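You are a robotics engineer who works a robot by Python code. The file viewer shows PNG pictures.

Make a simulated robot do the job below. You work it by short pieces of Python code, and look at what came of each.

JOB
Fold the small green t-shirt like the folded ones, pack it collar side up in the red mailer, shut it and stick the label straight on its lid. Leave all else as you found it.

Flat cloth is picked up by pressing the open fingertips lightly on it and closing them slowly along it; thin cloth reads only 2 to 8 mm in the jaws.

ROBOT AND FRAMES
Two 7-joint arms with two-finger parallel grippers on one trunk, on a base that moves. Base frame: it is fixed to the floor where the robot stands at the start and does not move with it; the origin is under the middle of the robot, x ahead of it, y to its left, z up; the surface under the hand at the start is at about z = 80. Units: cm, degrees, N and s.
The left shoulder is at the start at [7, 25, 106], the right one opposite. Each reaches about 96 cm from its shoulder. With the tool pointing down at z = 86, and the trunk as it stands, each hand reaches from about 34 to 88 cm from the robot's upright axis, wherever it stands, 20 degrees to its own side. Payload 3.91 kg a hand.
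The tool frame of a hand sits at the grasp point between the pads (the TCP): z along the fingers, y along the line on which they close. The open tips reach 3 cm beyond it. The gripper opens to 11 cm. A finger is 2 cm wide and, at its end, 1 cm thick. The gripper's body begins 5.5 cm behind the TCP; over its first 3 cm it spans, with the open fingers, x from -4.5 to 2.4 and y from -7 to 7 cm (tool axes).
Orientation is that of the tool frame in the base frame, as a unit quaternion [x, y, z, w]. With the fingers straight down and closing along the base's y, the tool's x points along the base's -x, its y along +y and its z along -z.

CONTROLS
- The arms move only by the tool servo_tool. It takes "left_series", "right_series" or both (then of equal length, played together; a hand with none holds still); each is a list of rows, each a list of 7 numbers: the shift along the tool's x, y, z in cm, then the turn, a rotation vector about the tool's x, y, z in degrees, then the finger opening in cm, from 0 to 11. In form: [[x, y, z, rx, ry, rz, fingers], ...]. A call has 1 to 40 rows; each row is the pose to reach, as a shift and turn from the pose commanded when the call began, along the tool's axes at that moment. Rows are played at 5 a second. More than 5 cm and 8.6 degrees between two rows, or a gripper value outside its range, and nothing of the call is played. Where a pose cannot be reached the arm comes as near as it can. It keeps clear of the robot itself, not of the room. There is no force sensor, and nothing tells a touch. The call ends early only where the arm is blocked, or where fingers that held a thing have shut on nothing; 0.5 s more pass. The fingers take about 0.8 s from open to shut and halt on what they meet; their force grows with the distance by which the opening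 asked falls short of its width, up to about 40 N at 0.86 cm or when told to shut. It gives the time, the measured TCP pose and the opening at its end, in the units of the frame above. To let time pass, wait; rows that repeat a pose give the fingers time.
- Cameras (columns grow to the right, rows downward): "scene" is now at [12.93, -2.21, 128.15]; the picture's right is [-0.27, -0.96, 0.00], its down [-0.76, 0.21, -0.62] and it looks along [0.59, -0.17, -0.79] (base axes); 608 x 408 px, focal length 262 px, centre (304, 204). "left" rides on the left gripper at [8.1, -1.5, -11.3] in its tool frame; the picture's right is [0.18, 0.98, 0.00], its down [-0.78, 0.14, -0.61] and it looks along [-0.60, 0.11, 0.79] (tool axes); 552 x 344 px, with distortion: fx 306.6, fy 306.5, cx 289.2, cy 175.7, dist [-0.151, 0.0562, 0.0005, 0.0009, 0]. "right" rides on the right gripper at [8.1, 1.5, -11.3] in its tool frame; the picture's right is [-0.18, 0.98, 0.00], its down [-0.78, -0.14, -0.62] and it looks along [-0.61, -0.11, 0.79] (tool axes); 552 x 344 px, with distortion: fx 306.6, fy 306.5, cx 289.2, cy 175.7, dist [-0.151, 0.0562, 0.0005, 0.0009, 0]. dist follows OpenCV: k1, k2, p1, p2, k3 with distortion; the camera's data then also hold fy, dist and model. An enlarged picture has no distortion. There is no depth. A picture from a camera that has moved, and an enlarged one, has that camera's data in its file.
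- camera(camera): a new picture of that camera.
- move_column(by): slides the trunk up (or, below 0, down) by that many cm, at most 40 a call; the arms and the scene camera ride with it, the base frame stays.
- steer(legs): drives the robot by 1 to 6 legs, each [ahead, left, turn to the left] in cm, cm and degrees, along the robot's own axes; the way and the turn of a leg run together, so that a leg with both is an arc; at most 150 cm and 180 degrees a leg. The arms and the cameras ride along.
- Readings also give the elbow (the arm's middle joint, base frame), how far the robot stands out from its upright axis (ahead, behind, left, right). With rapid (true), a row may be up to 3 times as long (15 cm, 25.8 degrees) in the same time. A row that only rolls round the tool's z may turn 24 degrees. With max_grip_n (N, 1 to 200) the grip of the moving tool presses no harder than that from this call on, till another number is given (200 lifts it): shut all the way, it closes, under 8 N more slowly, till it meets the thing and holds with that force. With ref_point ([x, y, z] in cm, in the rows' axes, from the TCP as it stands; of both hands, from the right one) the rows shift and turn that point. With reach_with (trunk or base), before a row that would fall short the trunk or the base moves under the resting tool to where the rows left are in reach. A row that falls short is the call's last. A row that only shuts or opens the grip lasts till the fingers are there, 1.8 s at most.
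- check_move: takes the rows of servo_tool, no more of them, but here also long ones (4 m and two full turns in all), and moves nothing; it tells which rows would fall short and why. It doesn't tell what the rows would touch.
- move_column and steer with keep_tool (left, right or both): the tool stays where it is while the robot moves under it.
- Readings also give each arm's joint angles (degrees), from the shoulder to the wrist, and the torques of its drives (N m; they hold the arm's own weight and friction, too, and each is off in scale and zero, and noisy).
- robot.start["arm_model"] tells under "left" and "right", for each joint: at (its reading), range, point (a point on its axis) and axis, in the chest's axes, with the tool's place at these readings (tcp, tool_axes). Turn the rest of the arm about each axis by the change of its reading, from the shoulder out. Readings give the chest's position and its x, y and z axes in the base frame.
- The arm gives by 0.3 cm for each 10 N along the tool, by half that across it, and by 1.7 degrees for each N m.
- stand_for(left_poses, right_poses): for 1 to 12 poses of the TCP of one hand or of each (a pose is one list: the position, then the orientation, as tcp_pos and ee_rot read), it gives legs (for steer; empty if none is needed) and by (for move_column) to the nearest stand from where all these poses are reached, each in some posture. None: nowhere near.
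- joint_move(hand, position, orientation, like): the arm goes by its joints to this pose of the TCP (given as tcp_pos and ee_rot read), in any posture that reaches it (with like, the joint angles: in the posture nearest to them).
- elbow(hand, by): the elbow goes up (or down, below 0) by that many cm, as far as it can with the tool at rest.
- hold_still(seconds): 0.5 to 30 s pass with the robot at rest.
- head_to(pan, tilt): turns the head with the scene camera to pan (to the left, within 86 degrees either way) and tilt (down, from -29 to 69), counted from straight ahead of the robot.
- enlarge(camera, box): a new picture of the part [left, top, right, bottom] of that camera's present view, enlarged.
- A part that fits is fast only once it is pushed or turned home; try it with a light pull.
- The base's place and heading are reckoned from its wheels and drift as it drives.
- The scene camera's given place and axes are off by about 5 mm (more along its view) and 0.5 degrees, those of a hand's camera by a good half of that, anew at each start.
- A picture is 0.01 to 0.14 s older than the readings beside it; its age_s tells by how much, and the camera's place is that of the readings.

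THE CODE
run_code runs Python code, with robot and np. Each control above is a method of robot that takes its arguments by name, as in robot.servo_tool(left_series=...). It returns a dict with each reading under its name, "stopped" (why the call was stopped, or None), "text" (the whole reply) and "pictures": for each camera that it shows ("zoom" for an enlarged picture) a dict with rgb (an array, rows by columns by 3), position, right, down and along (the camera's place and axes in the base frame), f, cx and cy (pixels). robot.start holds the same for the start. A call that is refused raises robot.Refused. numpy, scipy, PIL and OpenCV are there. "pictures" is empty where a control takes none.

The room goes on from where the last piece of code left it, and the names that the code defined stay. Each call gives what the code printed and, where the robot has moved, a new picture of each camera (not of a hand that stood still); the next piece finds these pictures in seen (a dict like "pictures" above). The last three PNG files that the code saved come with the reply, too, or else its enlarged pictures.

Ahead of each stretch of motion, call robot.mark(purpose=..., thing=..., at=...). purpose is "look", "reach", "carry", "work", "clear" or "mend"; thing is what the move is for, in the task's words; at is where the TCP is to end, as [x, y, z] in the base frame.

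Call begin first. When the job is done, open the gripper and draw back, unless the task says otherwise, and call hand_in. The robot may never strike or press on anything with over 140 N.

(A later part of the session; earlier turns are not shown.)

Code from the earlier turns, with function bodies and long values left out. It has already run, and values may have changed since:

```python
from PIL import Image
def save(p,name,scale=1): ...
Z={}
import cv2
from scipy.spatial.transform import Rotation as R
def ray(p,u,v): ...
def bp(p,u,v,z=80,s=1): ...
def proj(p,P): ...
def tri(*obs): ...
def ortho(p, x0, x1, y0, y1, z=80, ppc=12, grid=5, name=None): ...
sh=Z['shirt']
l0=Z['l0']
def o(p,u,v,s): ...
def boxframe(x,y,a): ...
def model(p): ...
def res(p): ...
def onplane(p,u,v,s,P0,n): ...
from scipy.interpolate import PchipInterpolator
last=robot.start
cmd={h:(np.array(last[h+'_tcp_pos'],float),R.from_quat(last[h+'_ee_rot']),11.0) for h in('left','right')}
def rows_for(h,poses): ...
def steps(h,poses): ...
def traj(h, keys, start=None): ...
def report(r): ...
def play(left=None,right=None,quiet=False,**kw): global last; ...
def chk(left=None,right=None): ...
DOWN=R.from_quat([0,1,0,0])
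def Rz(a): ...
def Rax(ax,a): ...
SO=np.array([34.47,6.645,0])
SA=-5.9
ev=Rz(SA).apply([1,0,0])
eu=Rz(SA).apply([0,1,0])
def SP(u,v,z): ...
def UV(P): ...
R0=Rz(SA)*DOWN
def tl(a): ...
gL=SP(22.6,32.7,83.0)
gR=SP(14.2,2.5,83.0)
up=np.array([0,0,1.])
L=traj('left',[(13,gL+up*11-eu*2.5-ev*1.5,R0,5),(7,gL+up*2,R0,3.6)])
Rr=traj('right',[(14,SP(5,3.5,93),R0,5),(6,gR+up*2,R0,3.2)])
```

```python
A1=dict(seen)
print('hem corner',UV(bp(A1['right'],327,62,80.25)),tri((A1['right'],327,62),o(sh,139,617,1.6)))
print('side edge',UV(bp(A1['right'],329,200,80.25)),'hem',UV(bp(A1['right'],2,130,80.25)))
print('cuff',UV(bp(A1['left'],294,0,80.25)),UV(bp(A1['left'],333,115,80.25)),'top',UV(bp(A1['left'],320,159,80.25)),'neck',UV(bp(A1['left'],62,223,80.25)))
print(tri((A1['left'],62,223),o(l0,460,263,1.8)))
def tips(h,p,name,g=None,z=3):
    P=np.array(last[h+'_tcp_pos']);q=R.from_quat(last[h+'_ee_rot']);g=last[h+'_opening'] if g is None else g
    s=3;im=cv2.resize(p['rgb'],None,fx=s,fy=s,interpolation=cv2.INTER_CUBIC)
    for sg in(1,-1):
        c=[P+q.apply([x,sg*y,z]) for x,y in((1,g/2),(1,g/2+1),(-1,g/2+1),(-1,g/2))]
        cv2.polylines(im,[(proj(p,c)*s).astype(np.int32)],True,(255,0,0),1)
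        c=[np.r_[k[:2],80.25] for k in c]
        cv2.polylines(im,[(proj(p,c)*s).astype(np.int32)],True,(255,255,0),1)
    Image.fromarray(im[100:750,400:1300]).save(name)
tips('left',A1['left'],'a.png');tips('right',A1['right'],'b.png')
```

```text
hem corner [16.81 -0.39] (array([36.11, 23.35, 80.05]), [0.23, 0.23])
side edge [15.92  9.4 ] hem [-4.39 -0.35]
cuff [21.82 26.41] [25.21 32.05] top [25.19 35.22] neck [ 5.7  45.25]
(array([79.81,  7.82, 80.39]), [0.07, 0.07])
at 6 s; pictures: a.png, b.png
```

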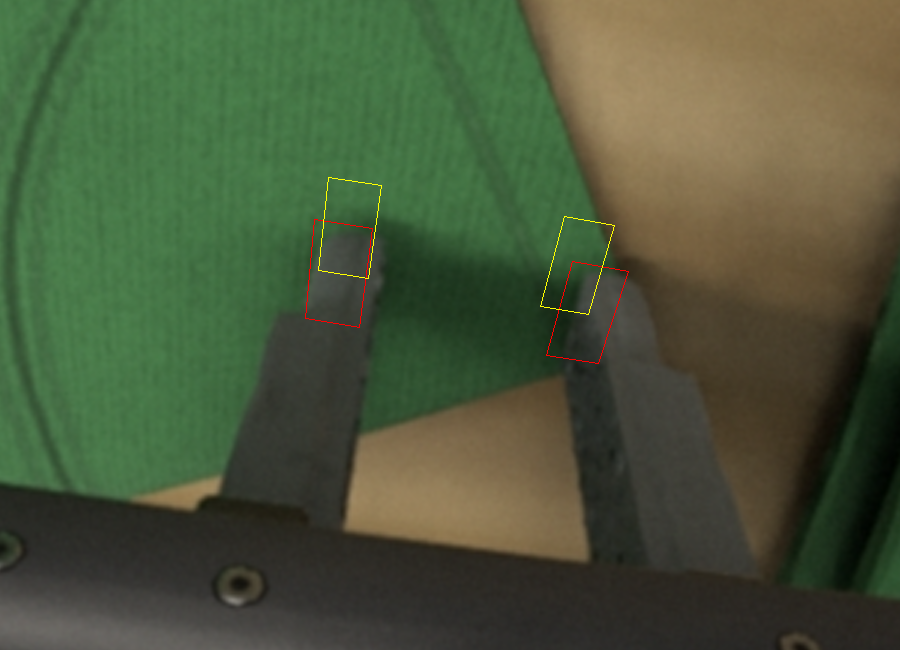

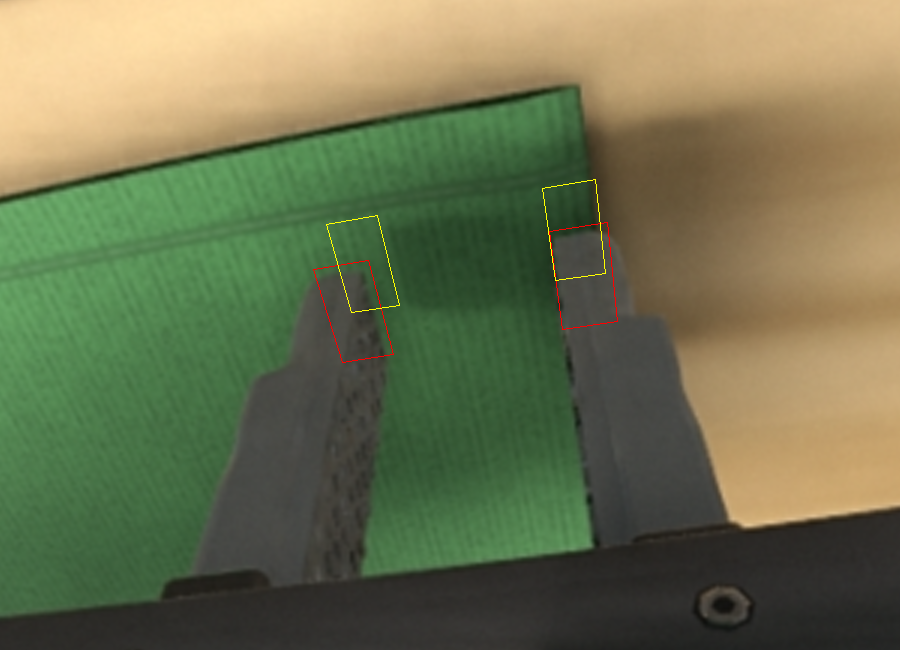

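```python
AM=robot.start['arm_model']
def fk(h,r,q=None):
    m=AM[h];q=np.array(r[h+'_joint angles'] if q is None else q,float);dq=q-np.array(m['at'])
    Rc=R.identity();tc=np.zeros(3);pts=[];axs=[]
    for i in range(7):
        p=Rc.apply(m['point'][i])+tc;a=Rc.apply(m['axis'][i]);a/=np.linalg.norm(a);pts.append(p);axs.append(a)
        Ri=R.from_rotvec(a*np.radians(dq[i]));Rc=Ri*Rc;tc=Ri.apply(tc-p)+p
    tcp=Rc.apply(m['tcp'])+tc
    C=np.array(r['chest axes']).T;c=np.array(r['chest position'])
    return np.array(pts)@C.T+c,np.array(axs)@C.T,C@tcp+c
def force(h,r,r_ref):
    pts,axs,tcp=fk(h,r);J=np.cross(axs,(tcp-pts)/100)
    dt=np.array(r[h+'_joint torques'])-np.array(r_ref[h+'_joint torques'])
    return -np.linalg.lstsq(J,dt,rcond=None)[0]
ref=last
gL=SP(22.5,32.7,83.0);gR=SP(14.1,2.0,83.0)
r=play(traj('left',[(4,gL,R0,3.6)]),traj('right',[(4,gR,R0,3.2)]))
print(force('left',r,ref),force('right',r,ref))
```

```text
left pos [69.17 25.77 83.67] err [-0.14  0.11  0.67] rot err 0.1 open 3.51 elbow [39.81, 47.61, 109.99] 
   q [97.9, 37.0, -107.8, 79.1, -81.3, 78.5, -145.7] tau [18.09, -2.24, 4.4, -0.72, 0.11, -0.29, -0.12]
right pos [37.78 20.55 83.19] err [-0.13  0.09  0.19] rot err 0.1 open 3.16 elbow [42.92, -12.5, 118.52] 
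   q [110.2, -15.5, -111.0, 95.5, -71.1, 63.1, -71.4] tau [25.43, 5.34, 7.73, -3.01, -0.14, -0.19, 0.02]
t 6.8 stopped None chest [0.33, 0.15, 105.99] [-0.26, 0.1, 0.1]
[-0.25  1.34  8.87] [0.36 1.19 3.39]
at 7 s; pictures: scene, right, left
```

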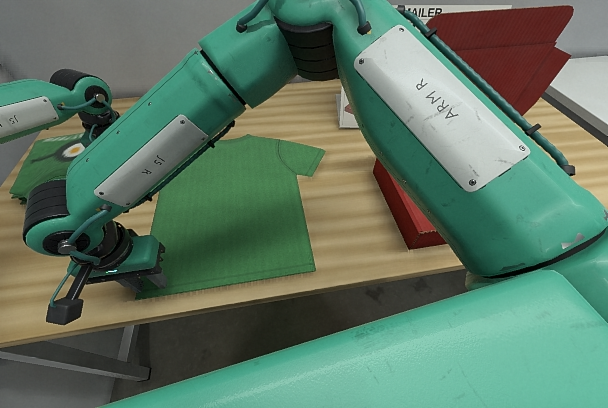

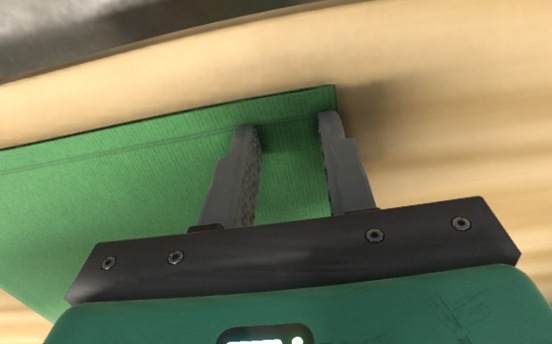

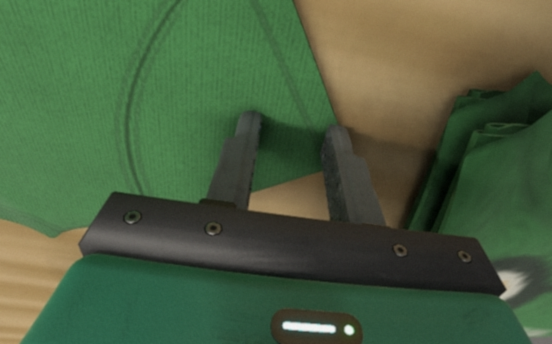

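```python
robot.mark(purpose='work',thing='small green t-shirt: pinch and fold its left side in',at=list(map(float,SP(-4,32.7,85))))
def pinch(g0,rot,op,inward,z,n=7,frac=0.85):
    out=[]
    for k in range(1,n+1):
        g=op*(1-k/n); p=g0+inward*frac*(op-max(g,0.4))/2; p=np.r_[p[:2],z]; out.append((p,rot,g))
    return out+[out[-1]]*2
L=pinch(gL,R0,3.6,-eu,83.2,n=6);Rr=pinch(gR,R0,3.2,-eu,82.8,n=6)
r=play(L,Rr)
print(force('left',r,ref),force('right',r,ref))
for h in('left','right'):
    z=robot.enlarge(camera=h,box=[200,60,380,200])['pictures']['zoom'];save(z,h+'.png',1.3)
```

```text
left pos [69.03 24.39 83.67] err [-0.14  0.08  0.47] rot err 0.4 open 0.27 elbow [40.3, 47.01, 110.01] 
   q [97.9, 36.0, -107.6, 79.7, -81.7, 78.3, -143.8] tau [20.43, -2.49, 5.61, -0.32, 0.29, -0.39, -0.02]
right pos [37.67 19.45 83.17] err [-0.12  0.17  0.37] rot err 0.2 open 0.32 elbow [43.18, -13.5, 118.69] 
   q [110.5, -14.1, -111.2, 97.5, -71.7, 62.5, -70.9] tau [24.33, 3.78, 5.48, -2.56, -0.04, 0.03, 0.06]
t 9.2 stopped None chest [0.32, 0.16, 105.97] [-0.26, 0.1, 0.1]
[1.08 1.78 4.84] [0.27 1.   9.26]
at 9 s; pictures: scene, right, left, left.png, right.png
```

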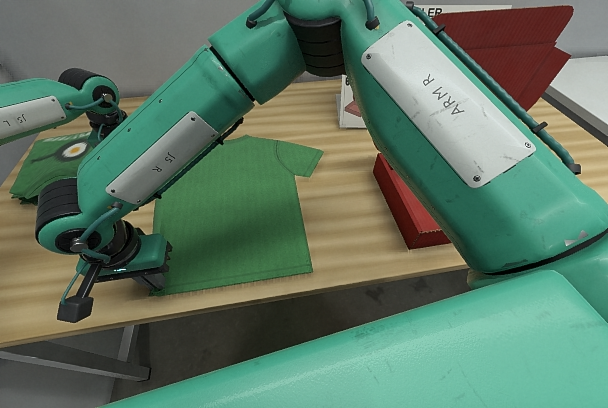

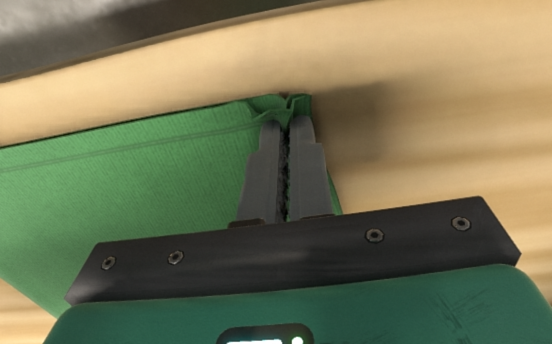

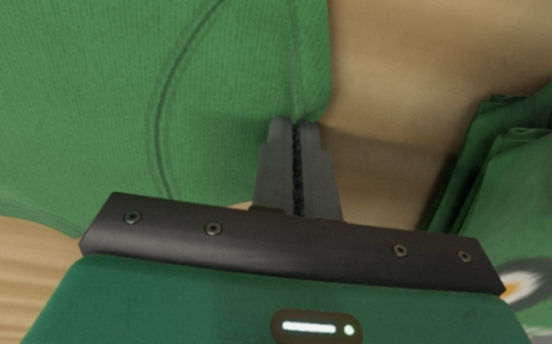

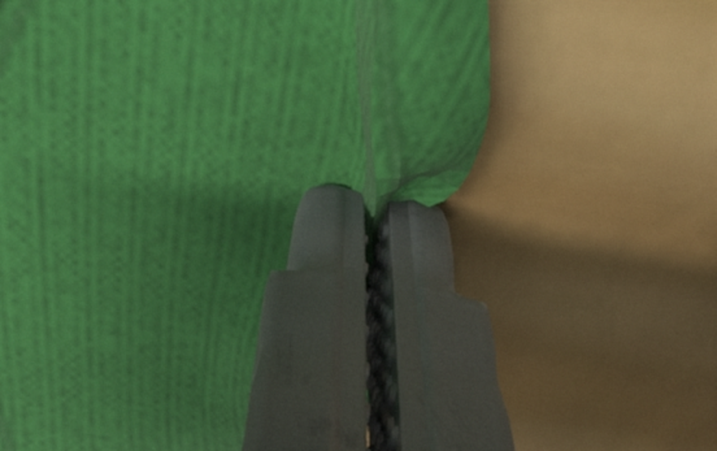

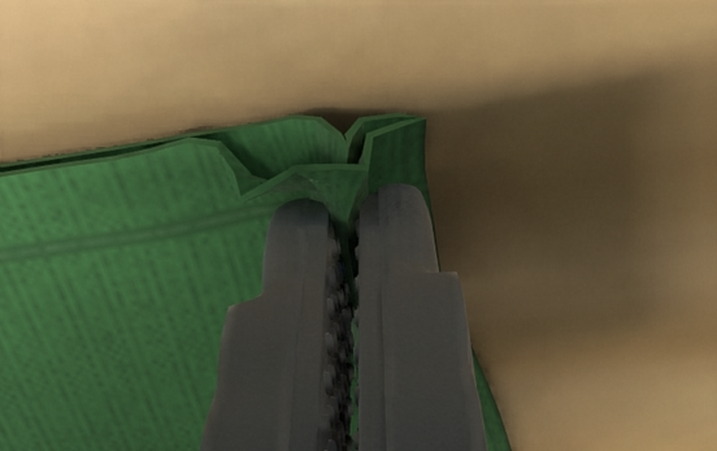

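```python
def tip2tcp(tip,rot): return np.array(tip)-3*rot.apply([0,0,1])
def arc(sgn,u0,v,uf,z0,ths,hf=0.85,tilt=30,zend=1.2,short=0.4,v1=None):
    # sgn +1: left side. ths in degrees 0..180
    out=[];r=abs(u0)-uf
    for th in ths:
        s=th/180;t=np.radians(th)
        u=uf+r*np.cos(t)+short*s*s;z=z0+hf*r*np.sin(t)+zend*s
        rot=tl(sgn*tilt*s)
        out.append((tip2tcp(SP(sgn*u,v+((v1-v)*s if v1 is not None else 0),z),rot),rot,0))
    return out
print(UV(cmd['left'][0]),UV(cmd['right'][0]))
ths=[4,10,18,28,39,50,61,72,83,93,100]
L=arc(1,21.1,32.7,8.8,80.6,ths);Rr=arc(1,12.9,2.0,8.8,80.2,ths,hf=0.9)
r=play(L,Rr)
```

```text
[21.14 32.7 ] [12.91  2.  ]
left pos [67.48  9.26 94.61] err [-0.13  0.08  0.17] rot err 0.4 open 0.24 elbow [44.5, 33.4, 117.18] 
   q [107.6, 14.9, -107.4, 75.1, -80.7, 95.2, -129.3] tau [25.29, 0.6, 7.3, -2.23, -0.24, 0.12, -0.19]
right pos [37.08 13.83 87.47] err [-0.14  0.08  0.1 ] rot err 0.3 open 0.32 elbow [43.71, -24.0, 122.1] 
   q [114.7, 1.3, -109.8, 116.0, -82.8, 48.3, -62.7] tau [26.84, 2.64, 8.99, -3.18, -0.06, -0.31, 0.04]
t 11.9 stopped None chest [0.46, 0.08, 105.96] [-0.26, 0.1, 0.1]
at 12 s; pictures: scene, right, left
```

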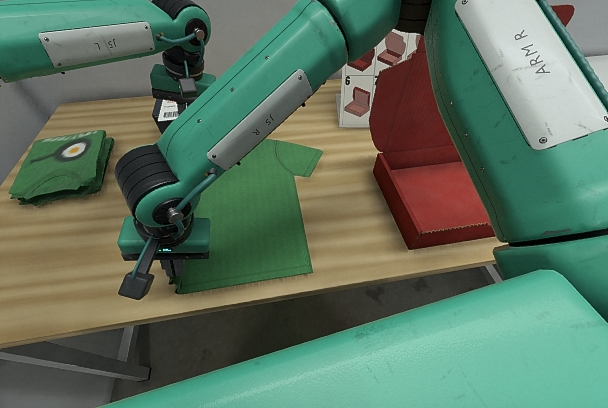

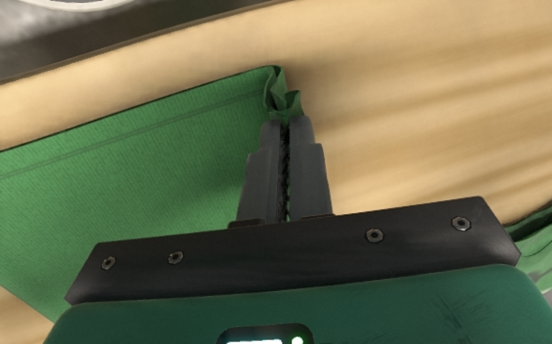

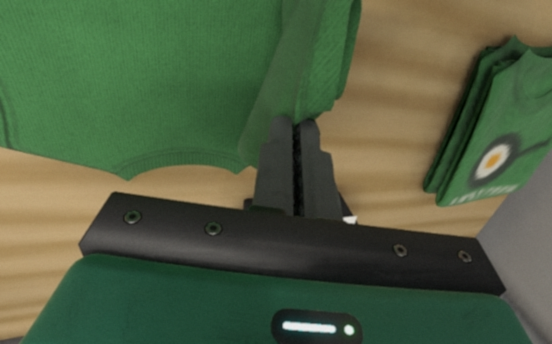

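```python
A2=dict(seen)
print('neck',UV(bp(A2['left'],128,180,80.4)),UV(bp(A2['left'],238,174,80.4)))
print('hemR',UV(bp(A2['scene'],312.5,272.5,80.2)),'slRt',UV(bp(A2['scene'],322.5,150,80.2)))
print('hem fold',UV(bp(A2['right'],277,66,80.8)))
ortho(A2['scene'],28,86,-28,32,ppc=12,name='o.png')
save(A2['left'],'a.png',2);save(A2['right'],'b.png',2)
```

```text
neck [-4.01 44.78] [ 6.79 44.53]
hemR [-16.03  -0.23] slRt [-25.51  34.54]
hem fold [ 9.02 -0.56]
at 12 s; pictures: o.png, a.png, b.png
```

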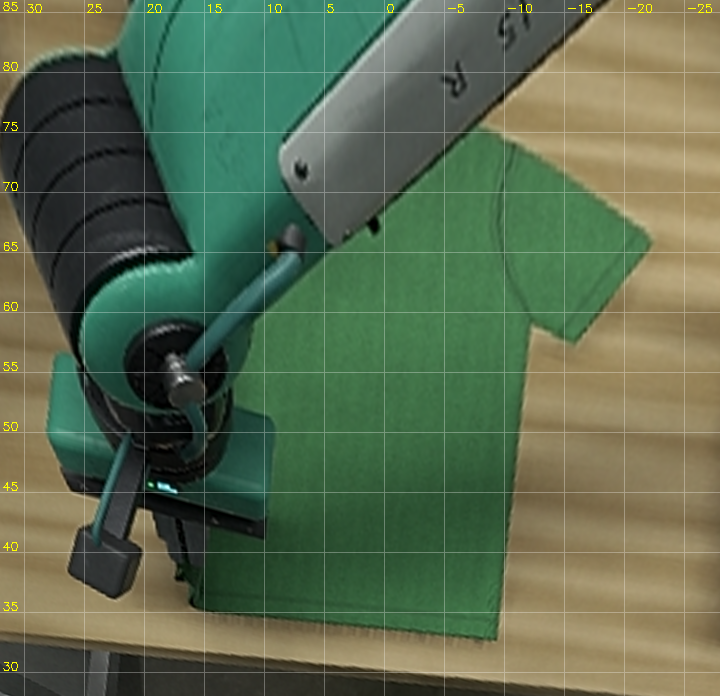

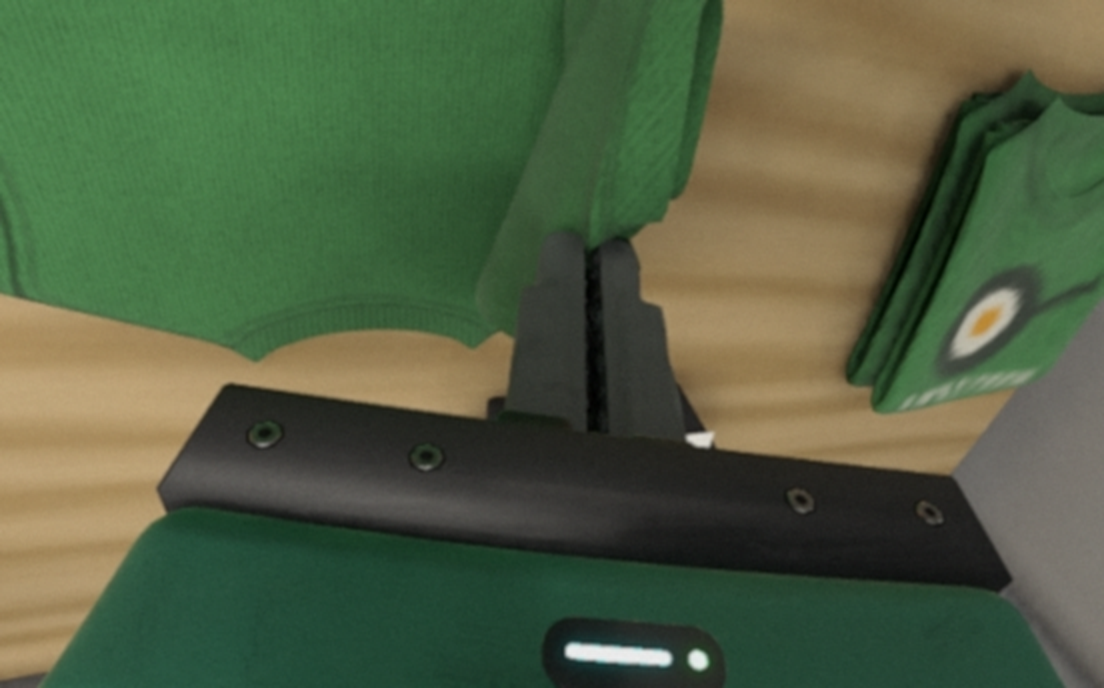

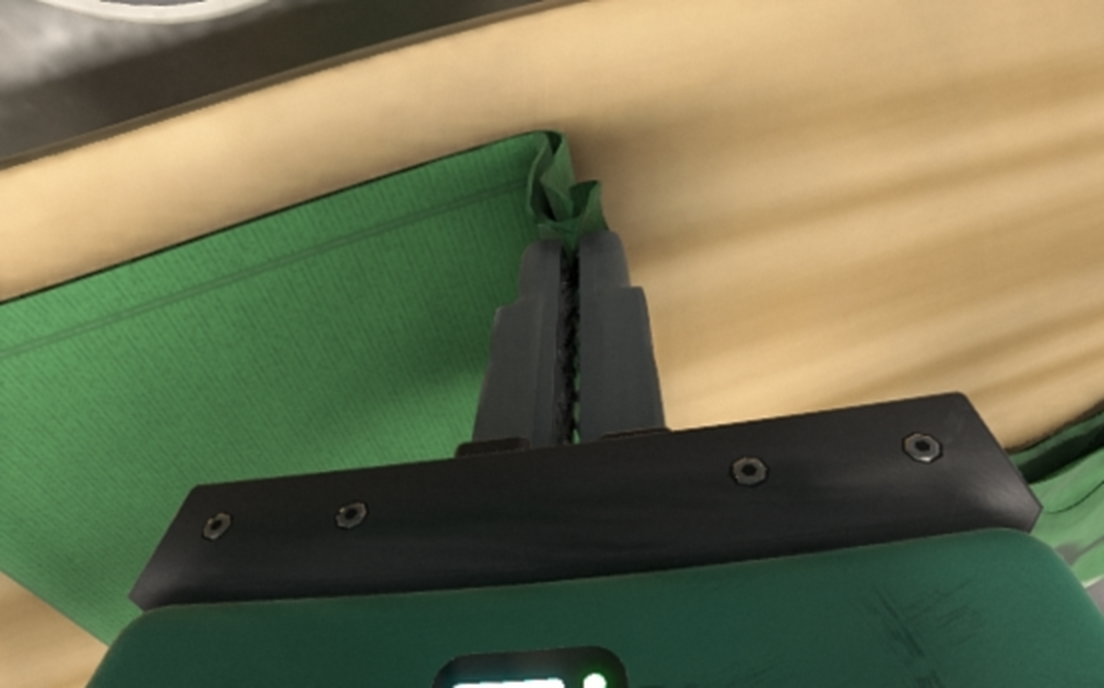

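```python
def TP(u,v,z,t): return tip2tcp(SP(u,v,z),tl(t)),tl(t)
L=traj('left',[(4,*TP(2.2,32.7,88.0,24),0),(5,*TP(-1.3,32.7,82.4,32),0)])
Rr=traj('right',[(4,*TP(6.9,2.0,83.4,24),0),(5,*TP(5.7,2.0,81.6,32),0)])
L+=traj('left',[(4,*TP(-2.3,32.7,82.9,32),2.4)],start=L[-1])
Rr+=traj('right',[(4,*TP(4.7,2.0,82.1,32),2.4)],start=Rr[-1])
r=play(L,Rr)
for h in('left','right'):
    z=robot.enlarge(camera=h,box=[140,0,440,220])['pictures']['zoom'];save(z,h+'.png',1.5)
```

```text
left pos [66.5  -0.47 85.49] err [-0.1   0.12  0.05] rot err 0.3 open 2.4 elbow [46.19, 19.69, 112.29] 
   q [100.4, -5.1, -115.5, 61.7, -85.4, 99.3, -123.6] tau [26.09, 1.62, 6.13, -2.98, -0.29, 0.35, -0.14]
right pos [36.68  9.63 84.7 ] err [-0.1   0.1   0.06] rot err 0.2 open 2.43 elbow [44.61, -32.0, 117.91] 
   q [109.0, 12.7, -115.1, 127.4, -110.7, 35.5, -48.2] tau [27.12, 0.41, 8.57, -1.31, -0.32, -0.46, 0.12]
t 16.1 stopped None chest [0.46, -0.04, 105.89] [-0.26, 0.1, 0.1]
at 16 s; pictures: scene, right, left, left.png, right.png
```

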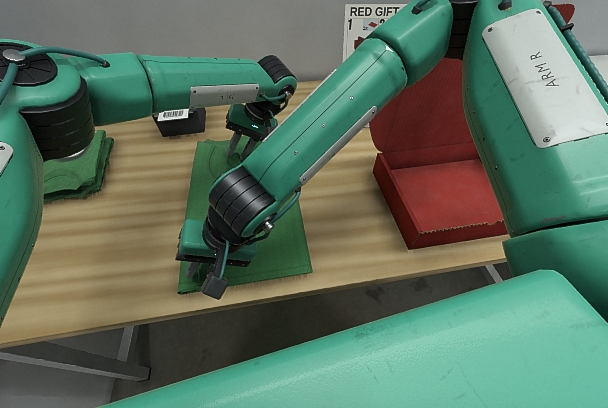

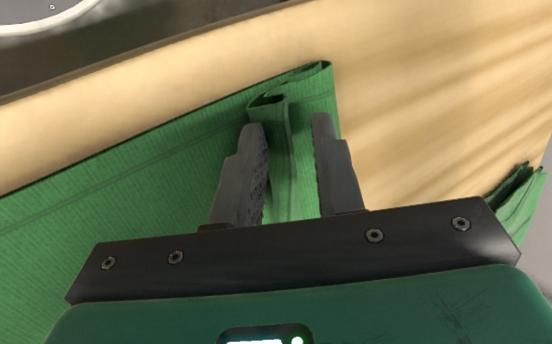

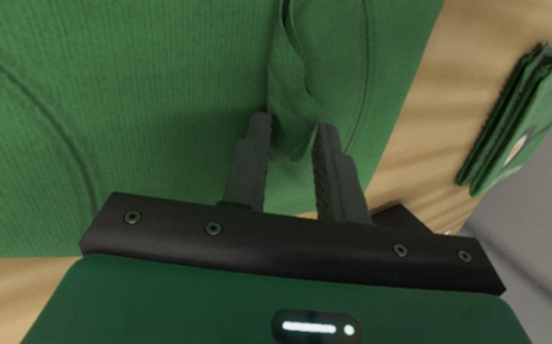

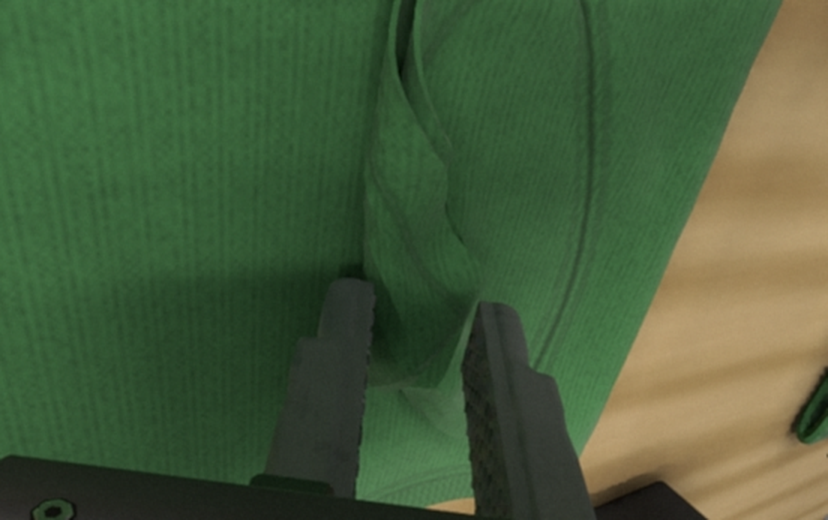

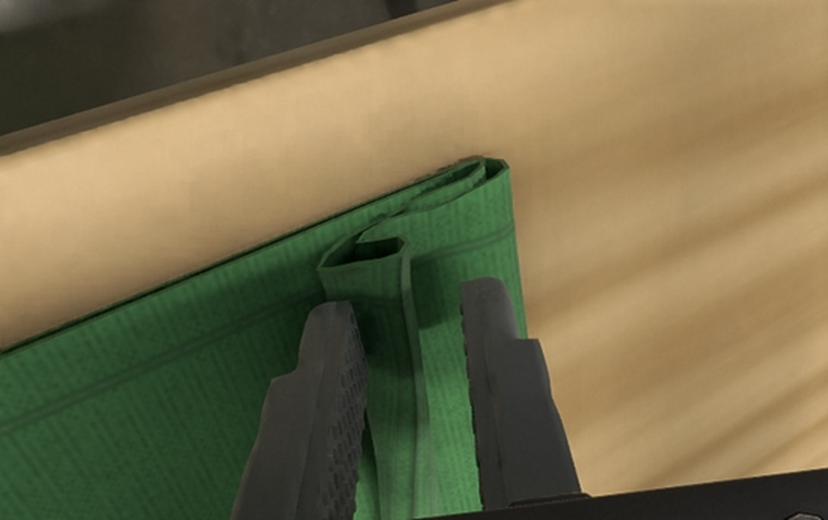

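```python
L=traj('left',[(4,*TP(-2.6,32.7,82.35,10),3.0),(6,*TP(-9.5,32.7,82.0,0),3.4),(3,*TP(-12.5,32.7,84.5,0),3.4)])
Rr=traj('right',[(4,*TP(4.2,2.0,81.6,10),3.0),(6,*TP(-2.0,2.0,81.3,0),3.0),(3,*TP(-5.5,2.0,84,0),3.0)])
r=play(L,Rr)
for h in('left','right'): save(r['pictures'][h],h+'.png',2)
```

```text
left pos [65.57 -9.07 87.61] err [-0.14  0.08  0.11] rot err 0.2 open 3.29 elbow [46.7, 22.8, 111.09] 
   q [97.7, -0.3, -101.7, 64.2, -78.0, 82.9, -123.0] tau [25.17, 0.83, 7.59, -1.66, -0.05, 0.01, -0.12]
right pos [35.77  1.05 87.07] err [-0.12  0.08  0.07] rot err 0.1 open 3.05 elbow [41.5, -29.8, 125.9] 
   q [121.1, 9.4, -116.0, 126.3, -74.2, 57.1, -69.1] tau [25.29, 1.57, 6.89, -2.92, -0.15, -0.21, 0.11]
t 19.3 stopped None chest [0.47, -0.01, 106.09] [-0.26, 0.1, 0.1]
Traceback (most recent call last):
  File "code16", line 5, in <module>
    for h in('left','right'): save(r['pictures'][h],h+'.png',2)
                                   ~~~~~~~~~~~~~^^^
KeyError: 'left'
at 19 s; pictures: scene, right, left
```

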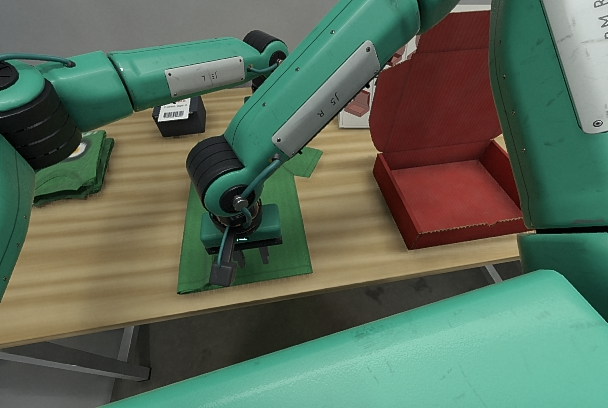

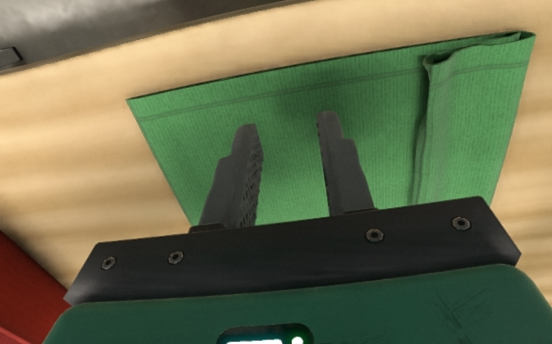

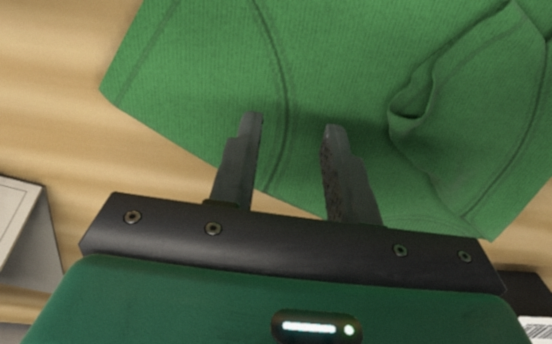

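```python
A3=dict(seen)
z=robot.enlarge(camera='left',box=[330,0,552,250])['pictures']['zoom'];save(z,'a.png',2)
z=robot.enlarge(camera='right',box=[360,10,552,210])['pictures']['zoom'];save(z,'b.png',2)
z=robot.enlarge(camera='scene',box=[160,190,330,305])['pictures']['zoom'];save(z,'c.png',1.5)
a=A3['right'];b=A3['left']
print('hemR',UV(bp(a,126,99,80.35)),'side',UV(bp(a,190,225,80.35)),'fold',UV(bp(a,535,33,80.6)),UV(bp(a,492,200,80.6)),'flap edge',UV(bp(a,424,57,81)),UV(bp(a,412,203,81)))
print('slRt',UV(bp(b,100,91,80.8)),'cuff',UV(bp(b,143,0,80.8)),'shR',UV(bp(b,268,195,80.8)),'fold top',UV(bp(b,492,242,81.2)),UV(bp(b,551,160,81.2)),'sleeve tip',UV(bp(b,388,105,81.5)))
```

```text
hemR [-15.8   -0.49] side [-15.92  11.45] fold [ 9.41 -0.4 ] [ 9.81 12.94] flap edge [ 2.73 -0.02] [ 2.71 11.53]
slRt [-24.69  33.68] cuff [-21.35  27.8 ] shR [-12.61  40.55] fold top [ 9.07 42.47] [ 8.14 32.96] sleeve tip [-6.34 31.24]
at 19 s; pictures: a.png, b.png, c.png
```

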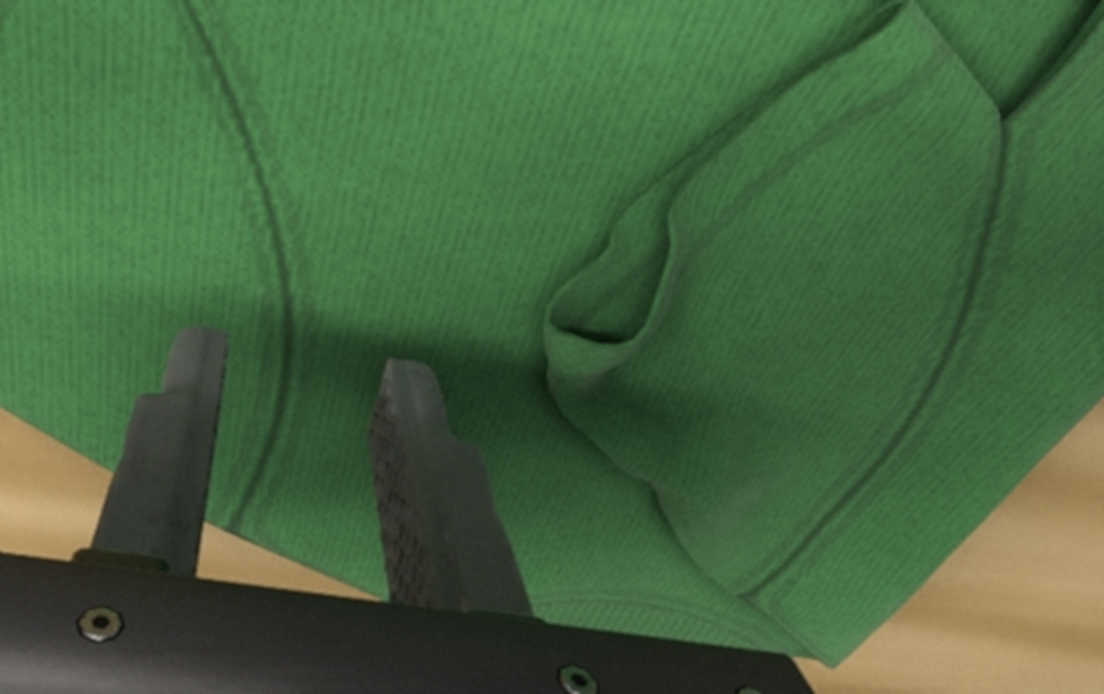

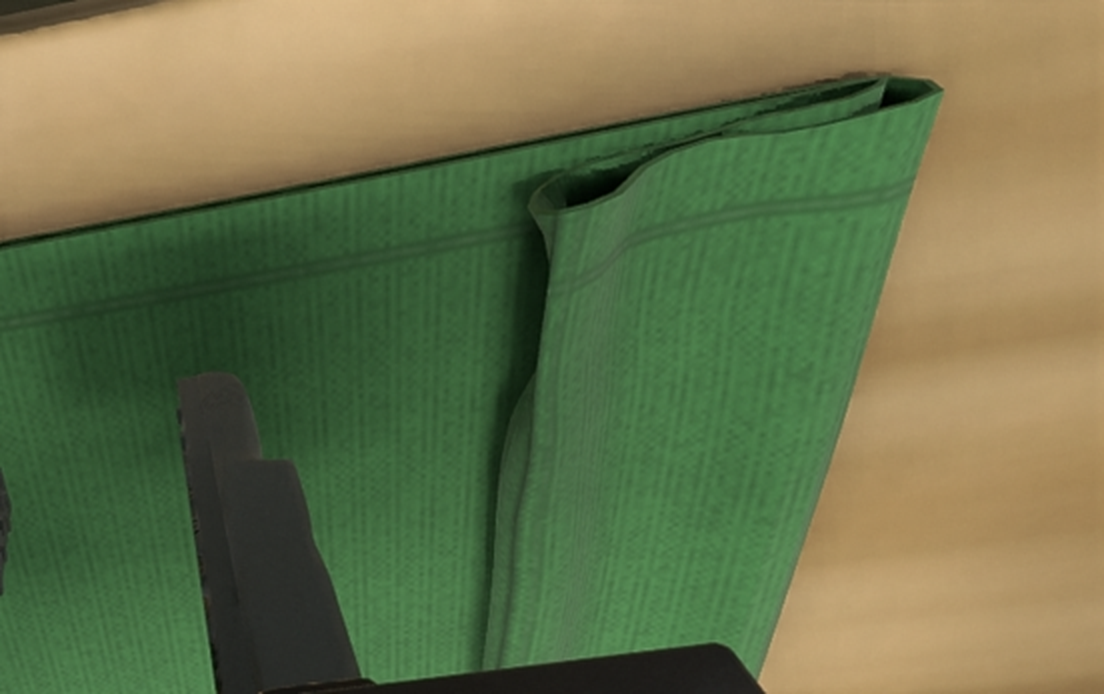

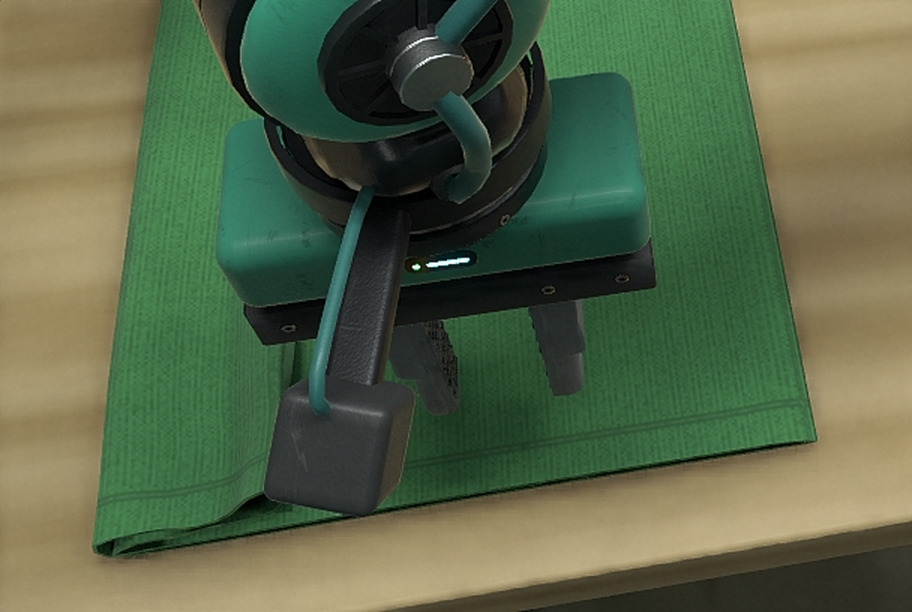

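```python
gL=SP(-21.3,32.5,83.2);gR=SP(-13.25,1.9,82.85)
robot.mark(purpose='reach',thing='small green t-shirt, right sleeve and hem corner',at=list(map(float,gL)))
ref=last
L=traj('left',[(5,gL+up*2.5+eu*0.5,R0,3.6),(4,gL,R0,3.6)])
Rr=traj('right',[(5,gR+up*2.3+eu*0.5,R0,3.2),(4,gR,R0,3.2)])
r=play(L,Rr)
print(force('left',r,ref),force('right',r,ref))
```

```text
left pos [ 64.44 -17.8   83.63] err [-0.17  0.08  0.43] rot err 0.2 open 3.59 elbow [45.4, 13.79, 107.69] 
   q [93.0, -13.4, -102.4, 50.1, -79.3, 82.0, -123.6] tau [21.4, -0.96, 5.0, -1.19, 0.1, -0.17, -0.13]
right pos [34.84 -6.63 83.14] err [-0.16  0.1   0.29] rot err 0.2 open 3.05 elbow [41.09, -35.82, 124.1] 
   q [119.5, 18.1, -124.7, 135.0, -85.5, 53.7, -67.3] tau [21.87, -1.07, 4.3, -0.13, 0.1, -0.31, 0.08]
t 21.3 stopped None chest [0.32, -0.08, 106.07] [-0.26, 0.1, 0.1]
[-0.46  2.25  7.59] [ 4.98 -0.07 10.22]
at 21 s; pictures: scene, right, left
```

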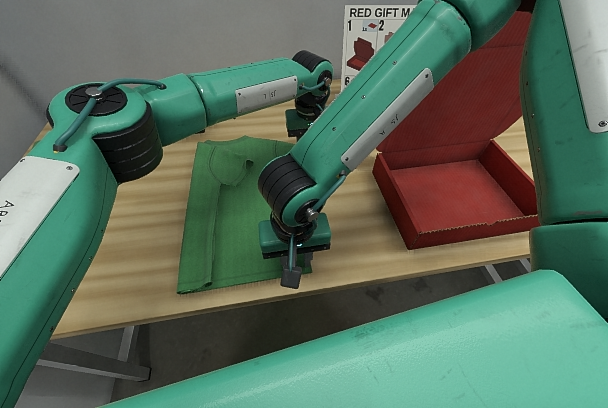

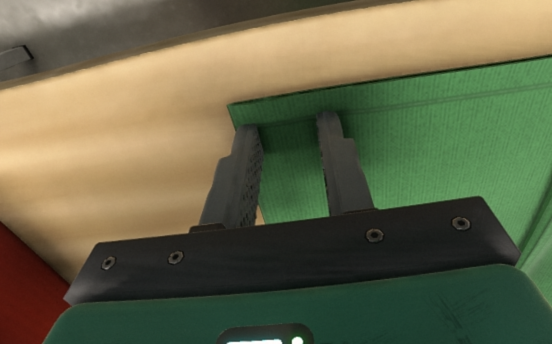

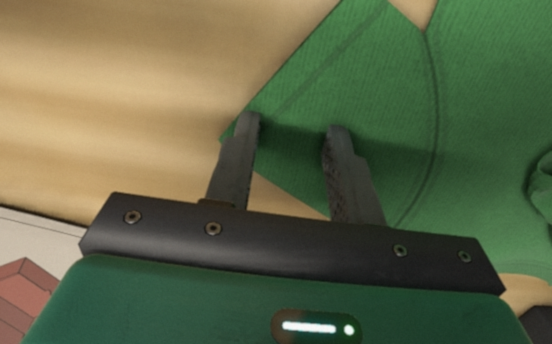

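```python
robot.mark(purpose='work',thing='small green t-shirt: pinch and fold its right side in',at=list(map(float,SP(4,32.5,85))))
L=pinch(gL,R0,3.6,eu,83.15,n=6,frac=1.0);Rr=pinch(gR,R0,3.2,eu,82.8,n=6,frac=1.0)
r=play(L,Rr,quiet=True);print(r['left_opening'],r['right_opening'])
uL=UV(cmd['left'][0])[0];uR=UV(cmd['right'][0])[0];print(uL,uR)
if min(r['left_opening'],r['right_opening'])>0.12:
    r=play(arc(-1,uL,32.5,8.0,80.6,ths),arc(-1,uR,1.9,8.1,80.2,ths,hf=0.9))
```

```text
0.32 0.24
-19.7 -11.850000000000001
left pos [66.09 -1.76 94.05] err [-0.17  0.14  0.12] rot err 0.4 open 0.3 elbow [45.6, 34.31, 111.41] 
   q [98.0, 16.3, -92.7, 75.5, -72.5, 78.5, -127.8] tau [25.53, 0.96, 8.14, -0.55, 0.08, -0.32, -0.06]
right pos [35.51 -0.06 87.12] err [-0.16  0.17  0.06] rot err 0.3 open 0.22 elbow [41.3, -24.49, 126.71] 
   q [122.3, 1.8, -116.8, 120.6, -64.6, 70.0, -72.4] tau [25.81, 2.55, 7.2, -2.84, -0.03, 0.08, 0.13]
t 25.8 stopped None chest [0.47, -0.0, 106.01] [-0.26, 0.1, 0.1]
at 26 s; pictures: scene, right, left
```

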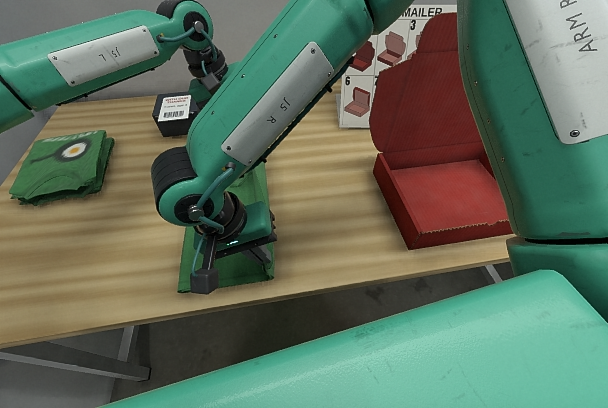

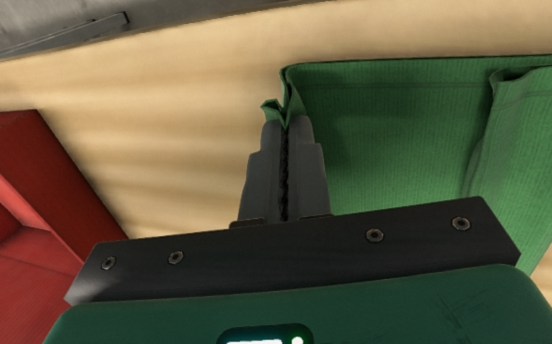

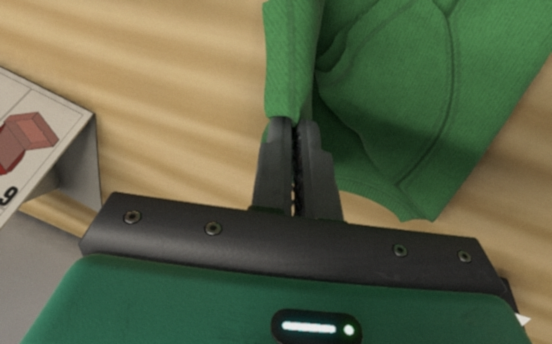

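```python
A4=dict(seen)
print('neckL',UV(bp(A4['left'],402,222,80.9)),'corner',UV(bp(A4['left'],433,221,81.2)),'hem flap',UV(bp(A4['right'],492,72,81.2)),'hem fold L',UV(bp(A4['scene'],178,293,80.4)),UV(bp(A3['scene'],178,293,80.4)))
L=traj('left',[(4,*TP(-0.8,32.5,88.2,-24),0),(5,*TP(2.9,32.5,83.0,-32),0)])
Rr=traj('right',[(4,*TP(-5.4,1.9,83.4,-24),0),(5,*TP(-4.1,1.9,81.6,-32),0)])
L+=traj('left',[(4,*TP(3.9,32.5,83.4,-32),2.4),(4,*TP(4.3,32.5,82.8,-10),3.0),(6,*TP(11.0,32.5,82.4,0),3.4),(3,*TP(12,33.5,86,0),3.4)],start=L[-1])
Rr+=traj('right',[(4,*TP(-3.1,1.9,82.1,-32),2.4),(4,*TP(-2.6,1.9,81.7,-10),2.6),(6,*TP(1.8,1.9,81.45,0),2.2),(3,*TP(2.0,3.5,85.5,0),2.6)],start=Rr[-1])
r=play(L,Rr)
```

```text
neckL [ 5.4 44.1] corner [ 7.93 42.54] hem flap [ 2.65 -0.03] hem fold L [ 9.   -0.06] [8.99 0.  ]
left pos [68.92 15.26 89.08] err [-0.11  0.12  0.08] rot err 0.4 open 3.32 elbow [42.91, 41.9, 111.3] 
   q [98.9, 27.8, -101.1, 78.2, -80.8, 84.7, -136.6] tau [25.07, -1.15, 8.37, -0.98, 0.01, 0.01, -0.12]
right pos [38.02  8.38 88.58] err [-0.14  0.11  0.08] rot err 0.1 open 2.67 elbow [42.08, -24.0, 125.3] 
   q [119.7, 1.3, -111.9, 114.2, -68.5, 60.8, -72.8] tau [26.09, 4.46, 7.41, -3.82, -0.16, -0.19, -0.01]
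t 35.1 stopped None chest [0.44, 0.1, 106.04] [-0.26, 0.1, 0.1]
at 35 s; pictures: scene, right, left
```

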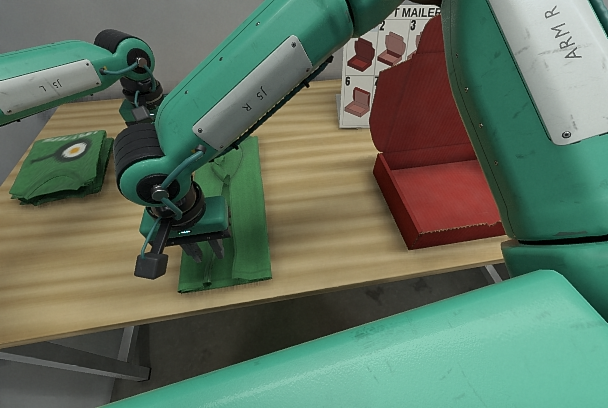

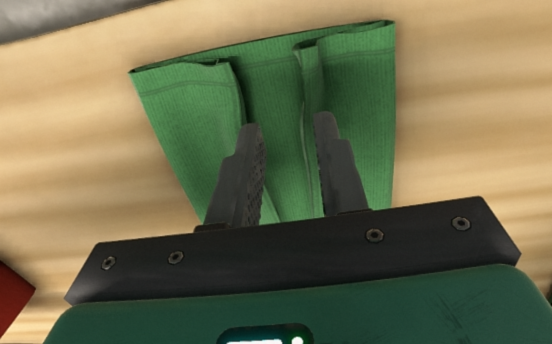

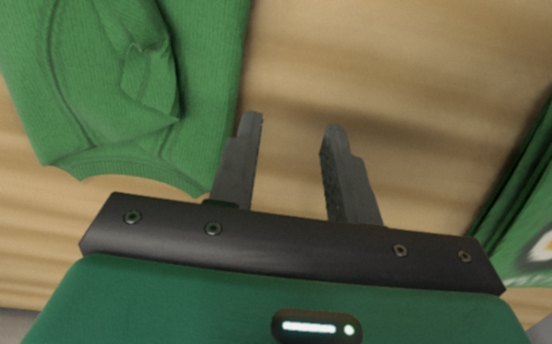

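```python
A5=dict(seen)
z=robot.enlarge(camera='left',box=[0,0,300,215])['pictures']['zoom'];Z['l5']=z;save(z,'a.png',2)
z=robot.enlarge(camera='scene',box=[150,125,330,305])['pictures']['zoom'];save(z,'b.png',2)
a=A5['right'];b=A5['left']
print('hem',UV(bp(a,129,72,80.6)),UV(bp(a,396,22,80.6)),'sides',UV(bp(a,197,226,80.6)),UV(bp(a,391,207,80.6)))
print('cornerR',UV(bp(b,43,165,81.2)),'neckR',UV(bp(b,82,181,80.9)),'neckL',UV(bp(b,197,198,80.9)),'cornerL',UV(bp(b,211,195,81.2)),'sideL',UV(bp(b,251,0,81.2)),'sideR',UV(bp(b,0,72,81.2)))
print(UV(bp(A5['scene'],258,138,80.8)),UV(bp(A5['scene'],272,278,80.5)))
ortho(b,55,85,-12,18,z=81.2,ppc=25,grid=2,name='o.png')
```

```text
hem [-8.07 -0.32] [ 9.14 -0.26] sides [-8.7  14.49] [ 9.09 15.1 ]
cornerR [-7.31 42.73] neckR [-4.36 44.18] neckL [ 5.98 44.14] cornerL [ 7.25 43.26] sideL [ 8.94 27.98] sideR [-7.81 34.8 ]
[-8.17 42.14] [-8.19 -0.11]
at 35 s; pictures: a.png, b.png, o.png
```

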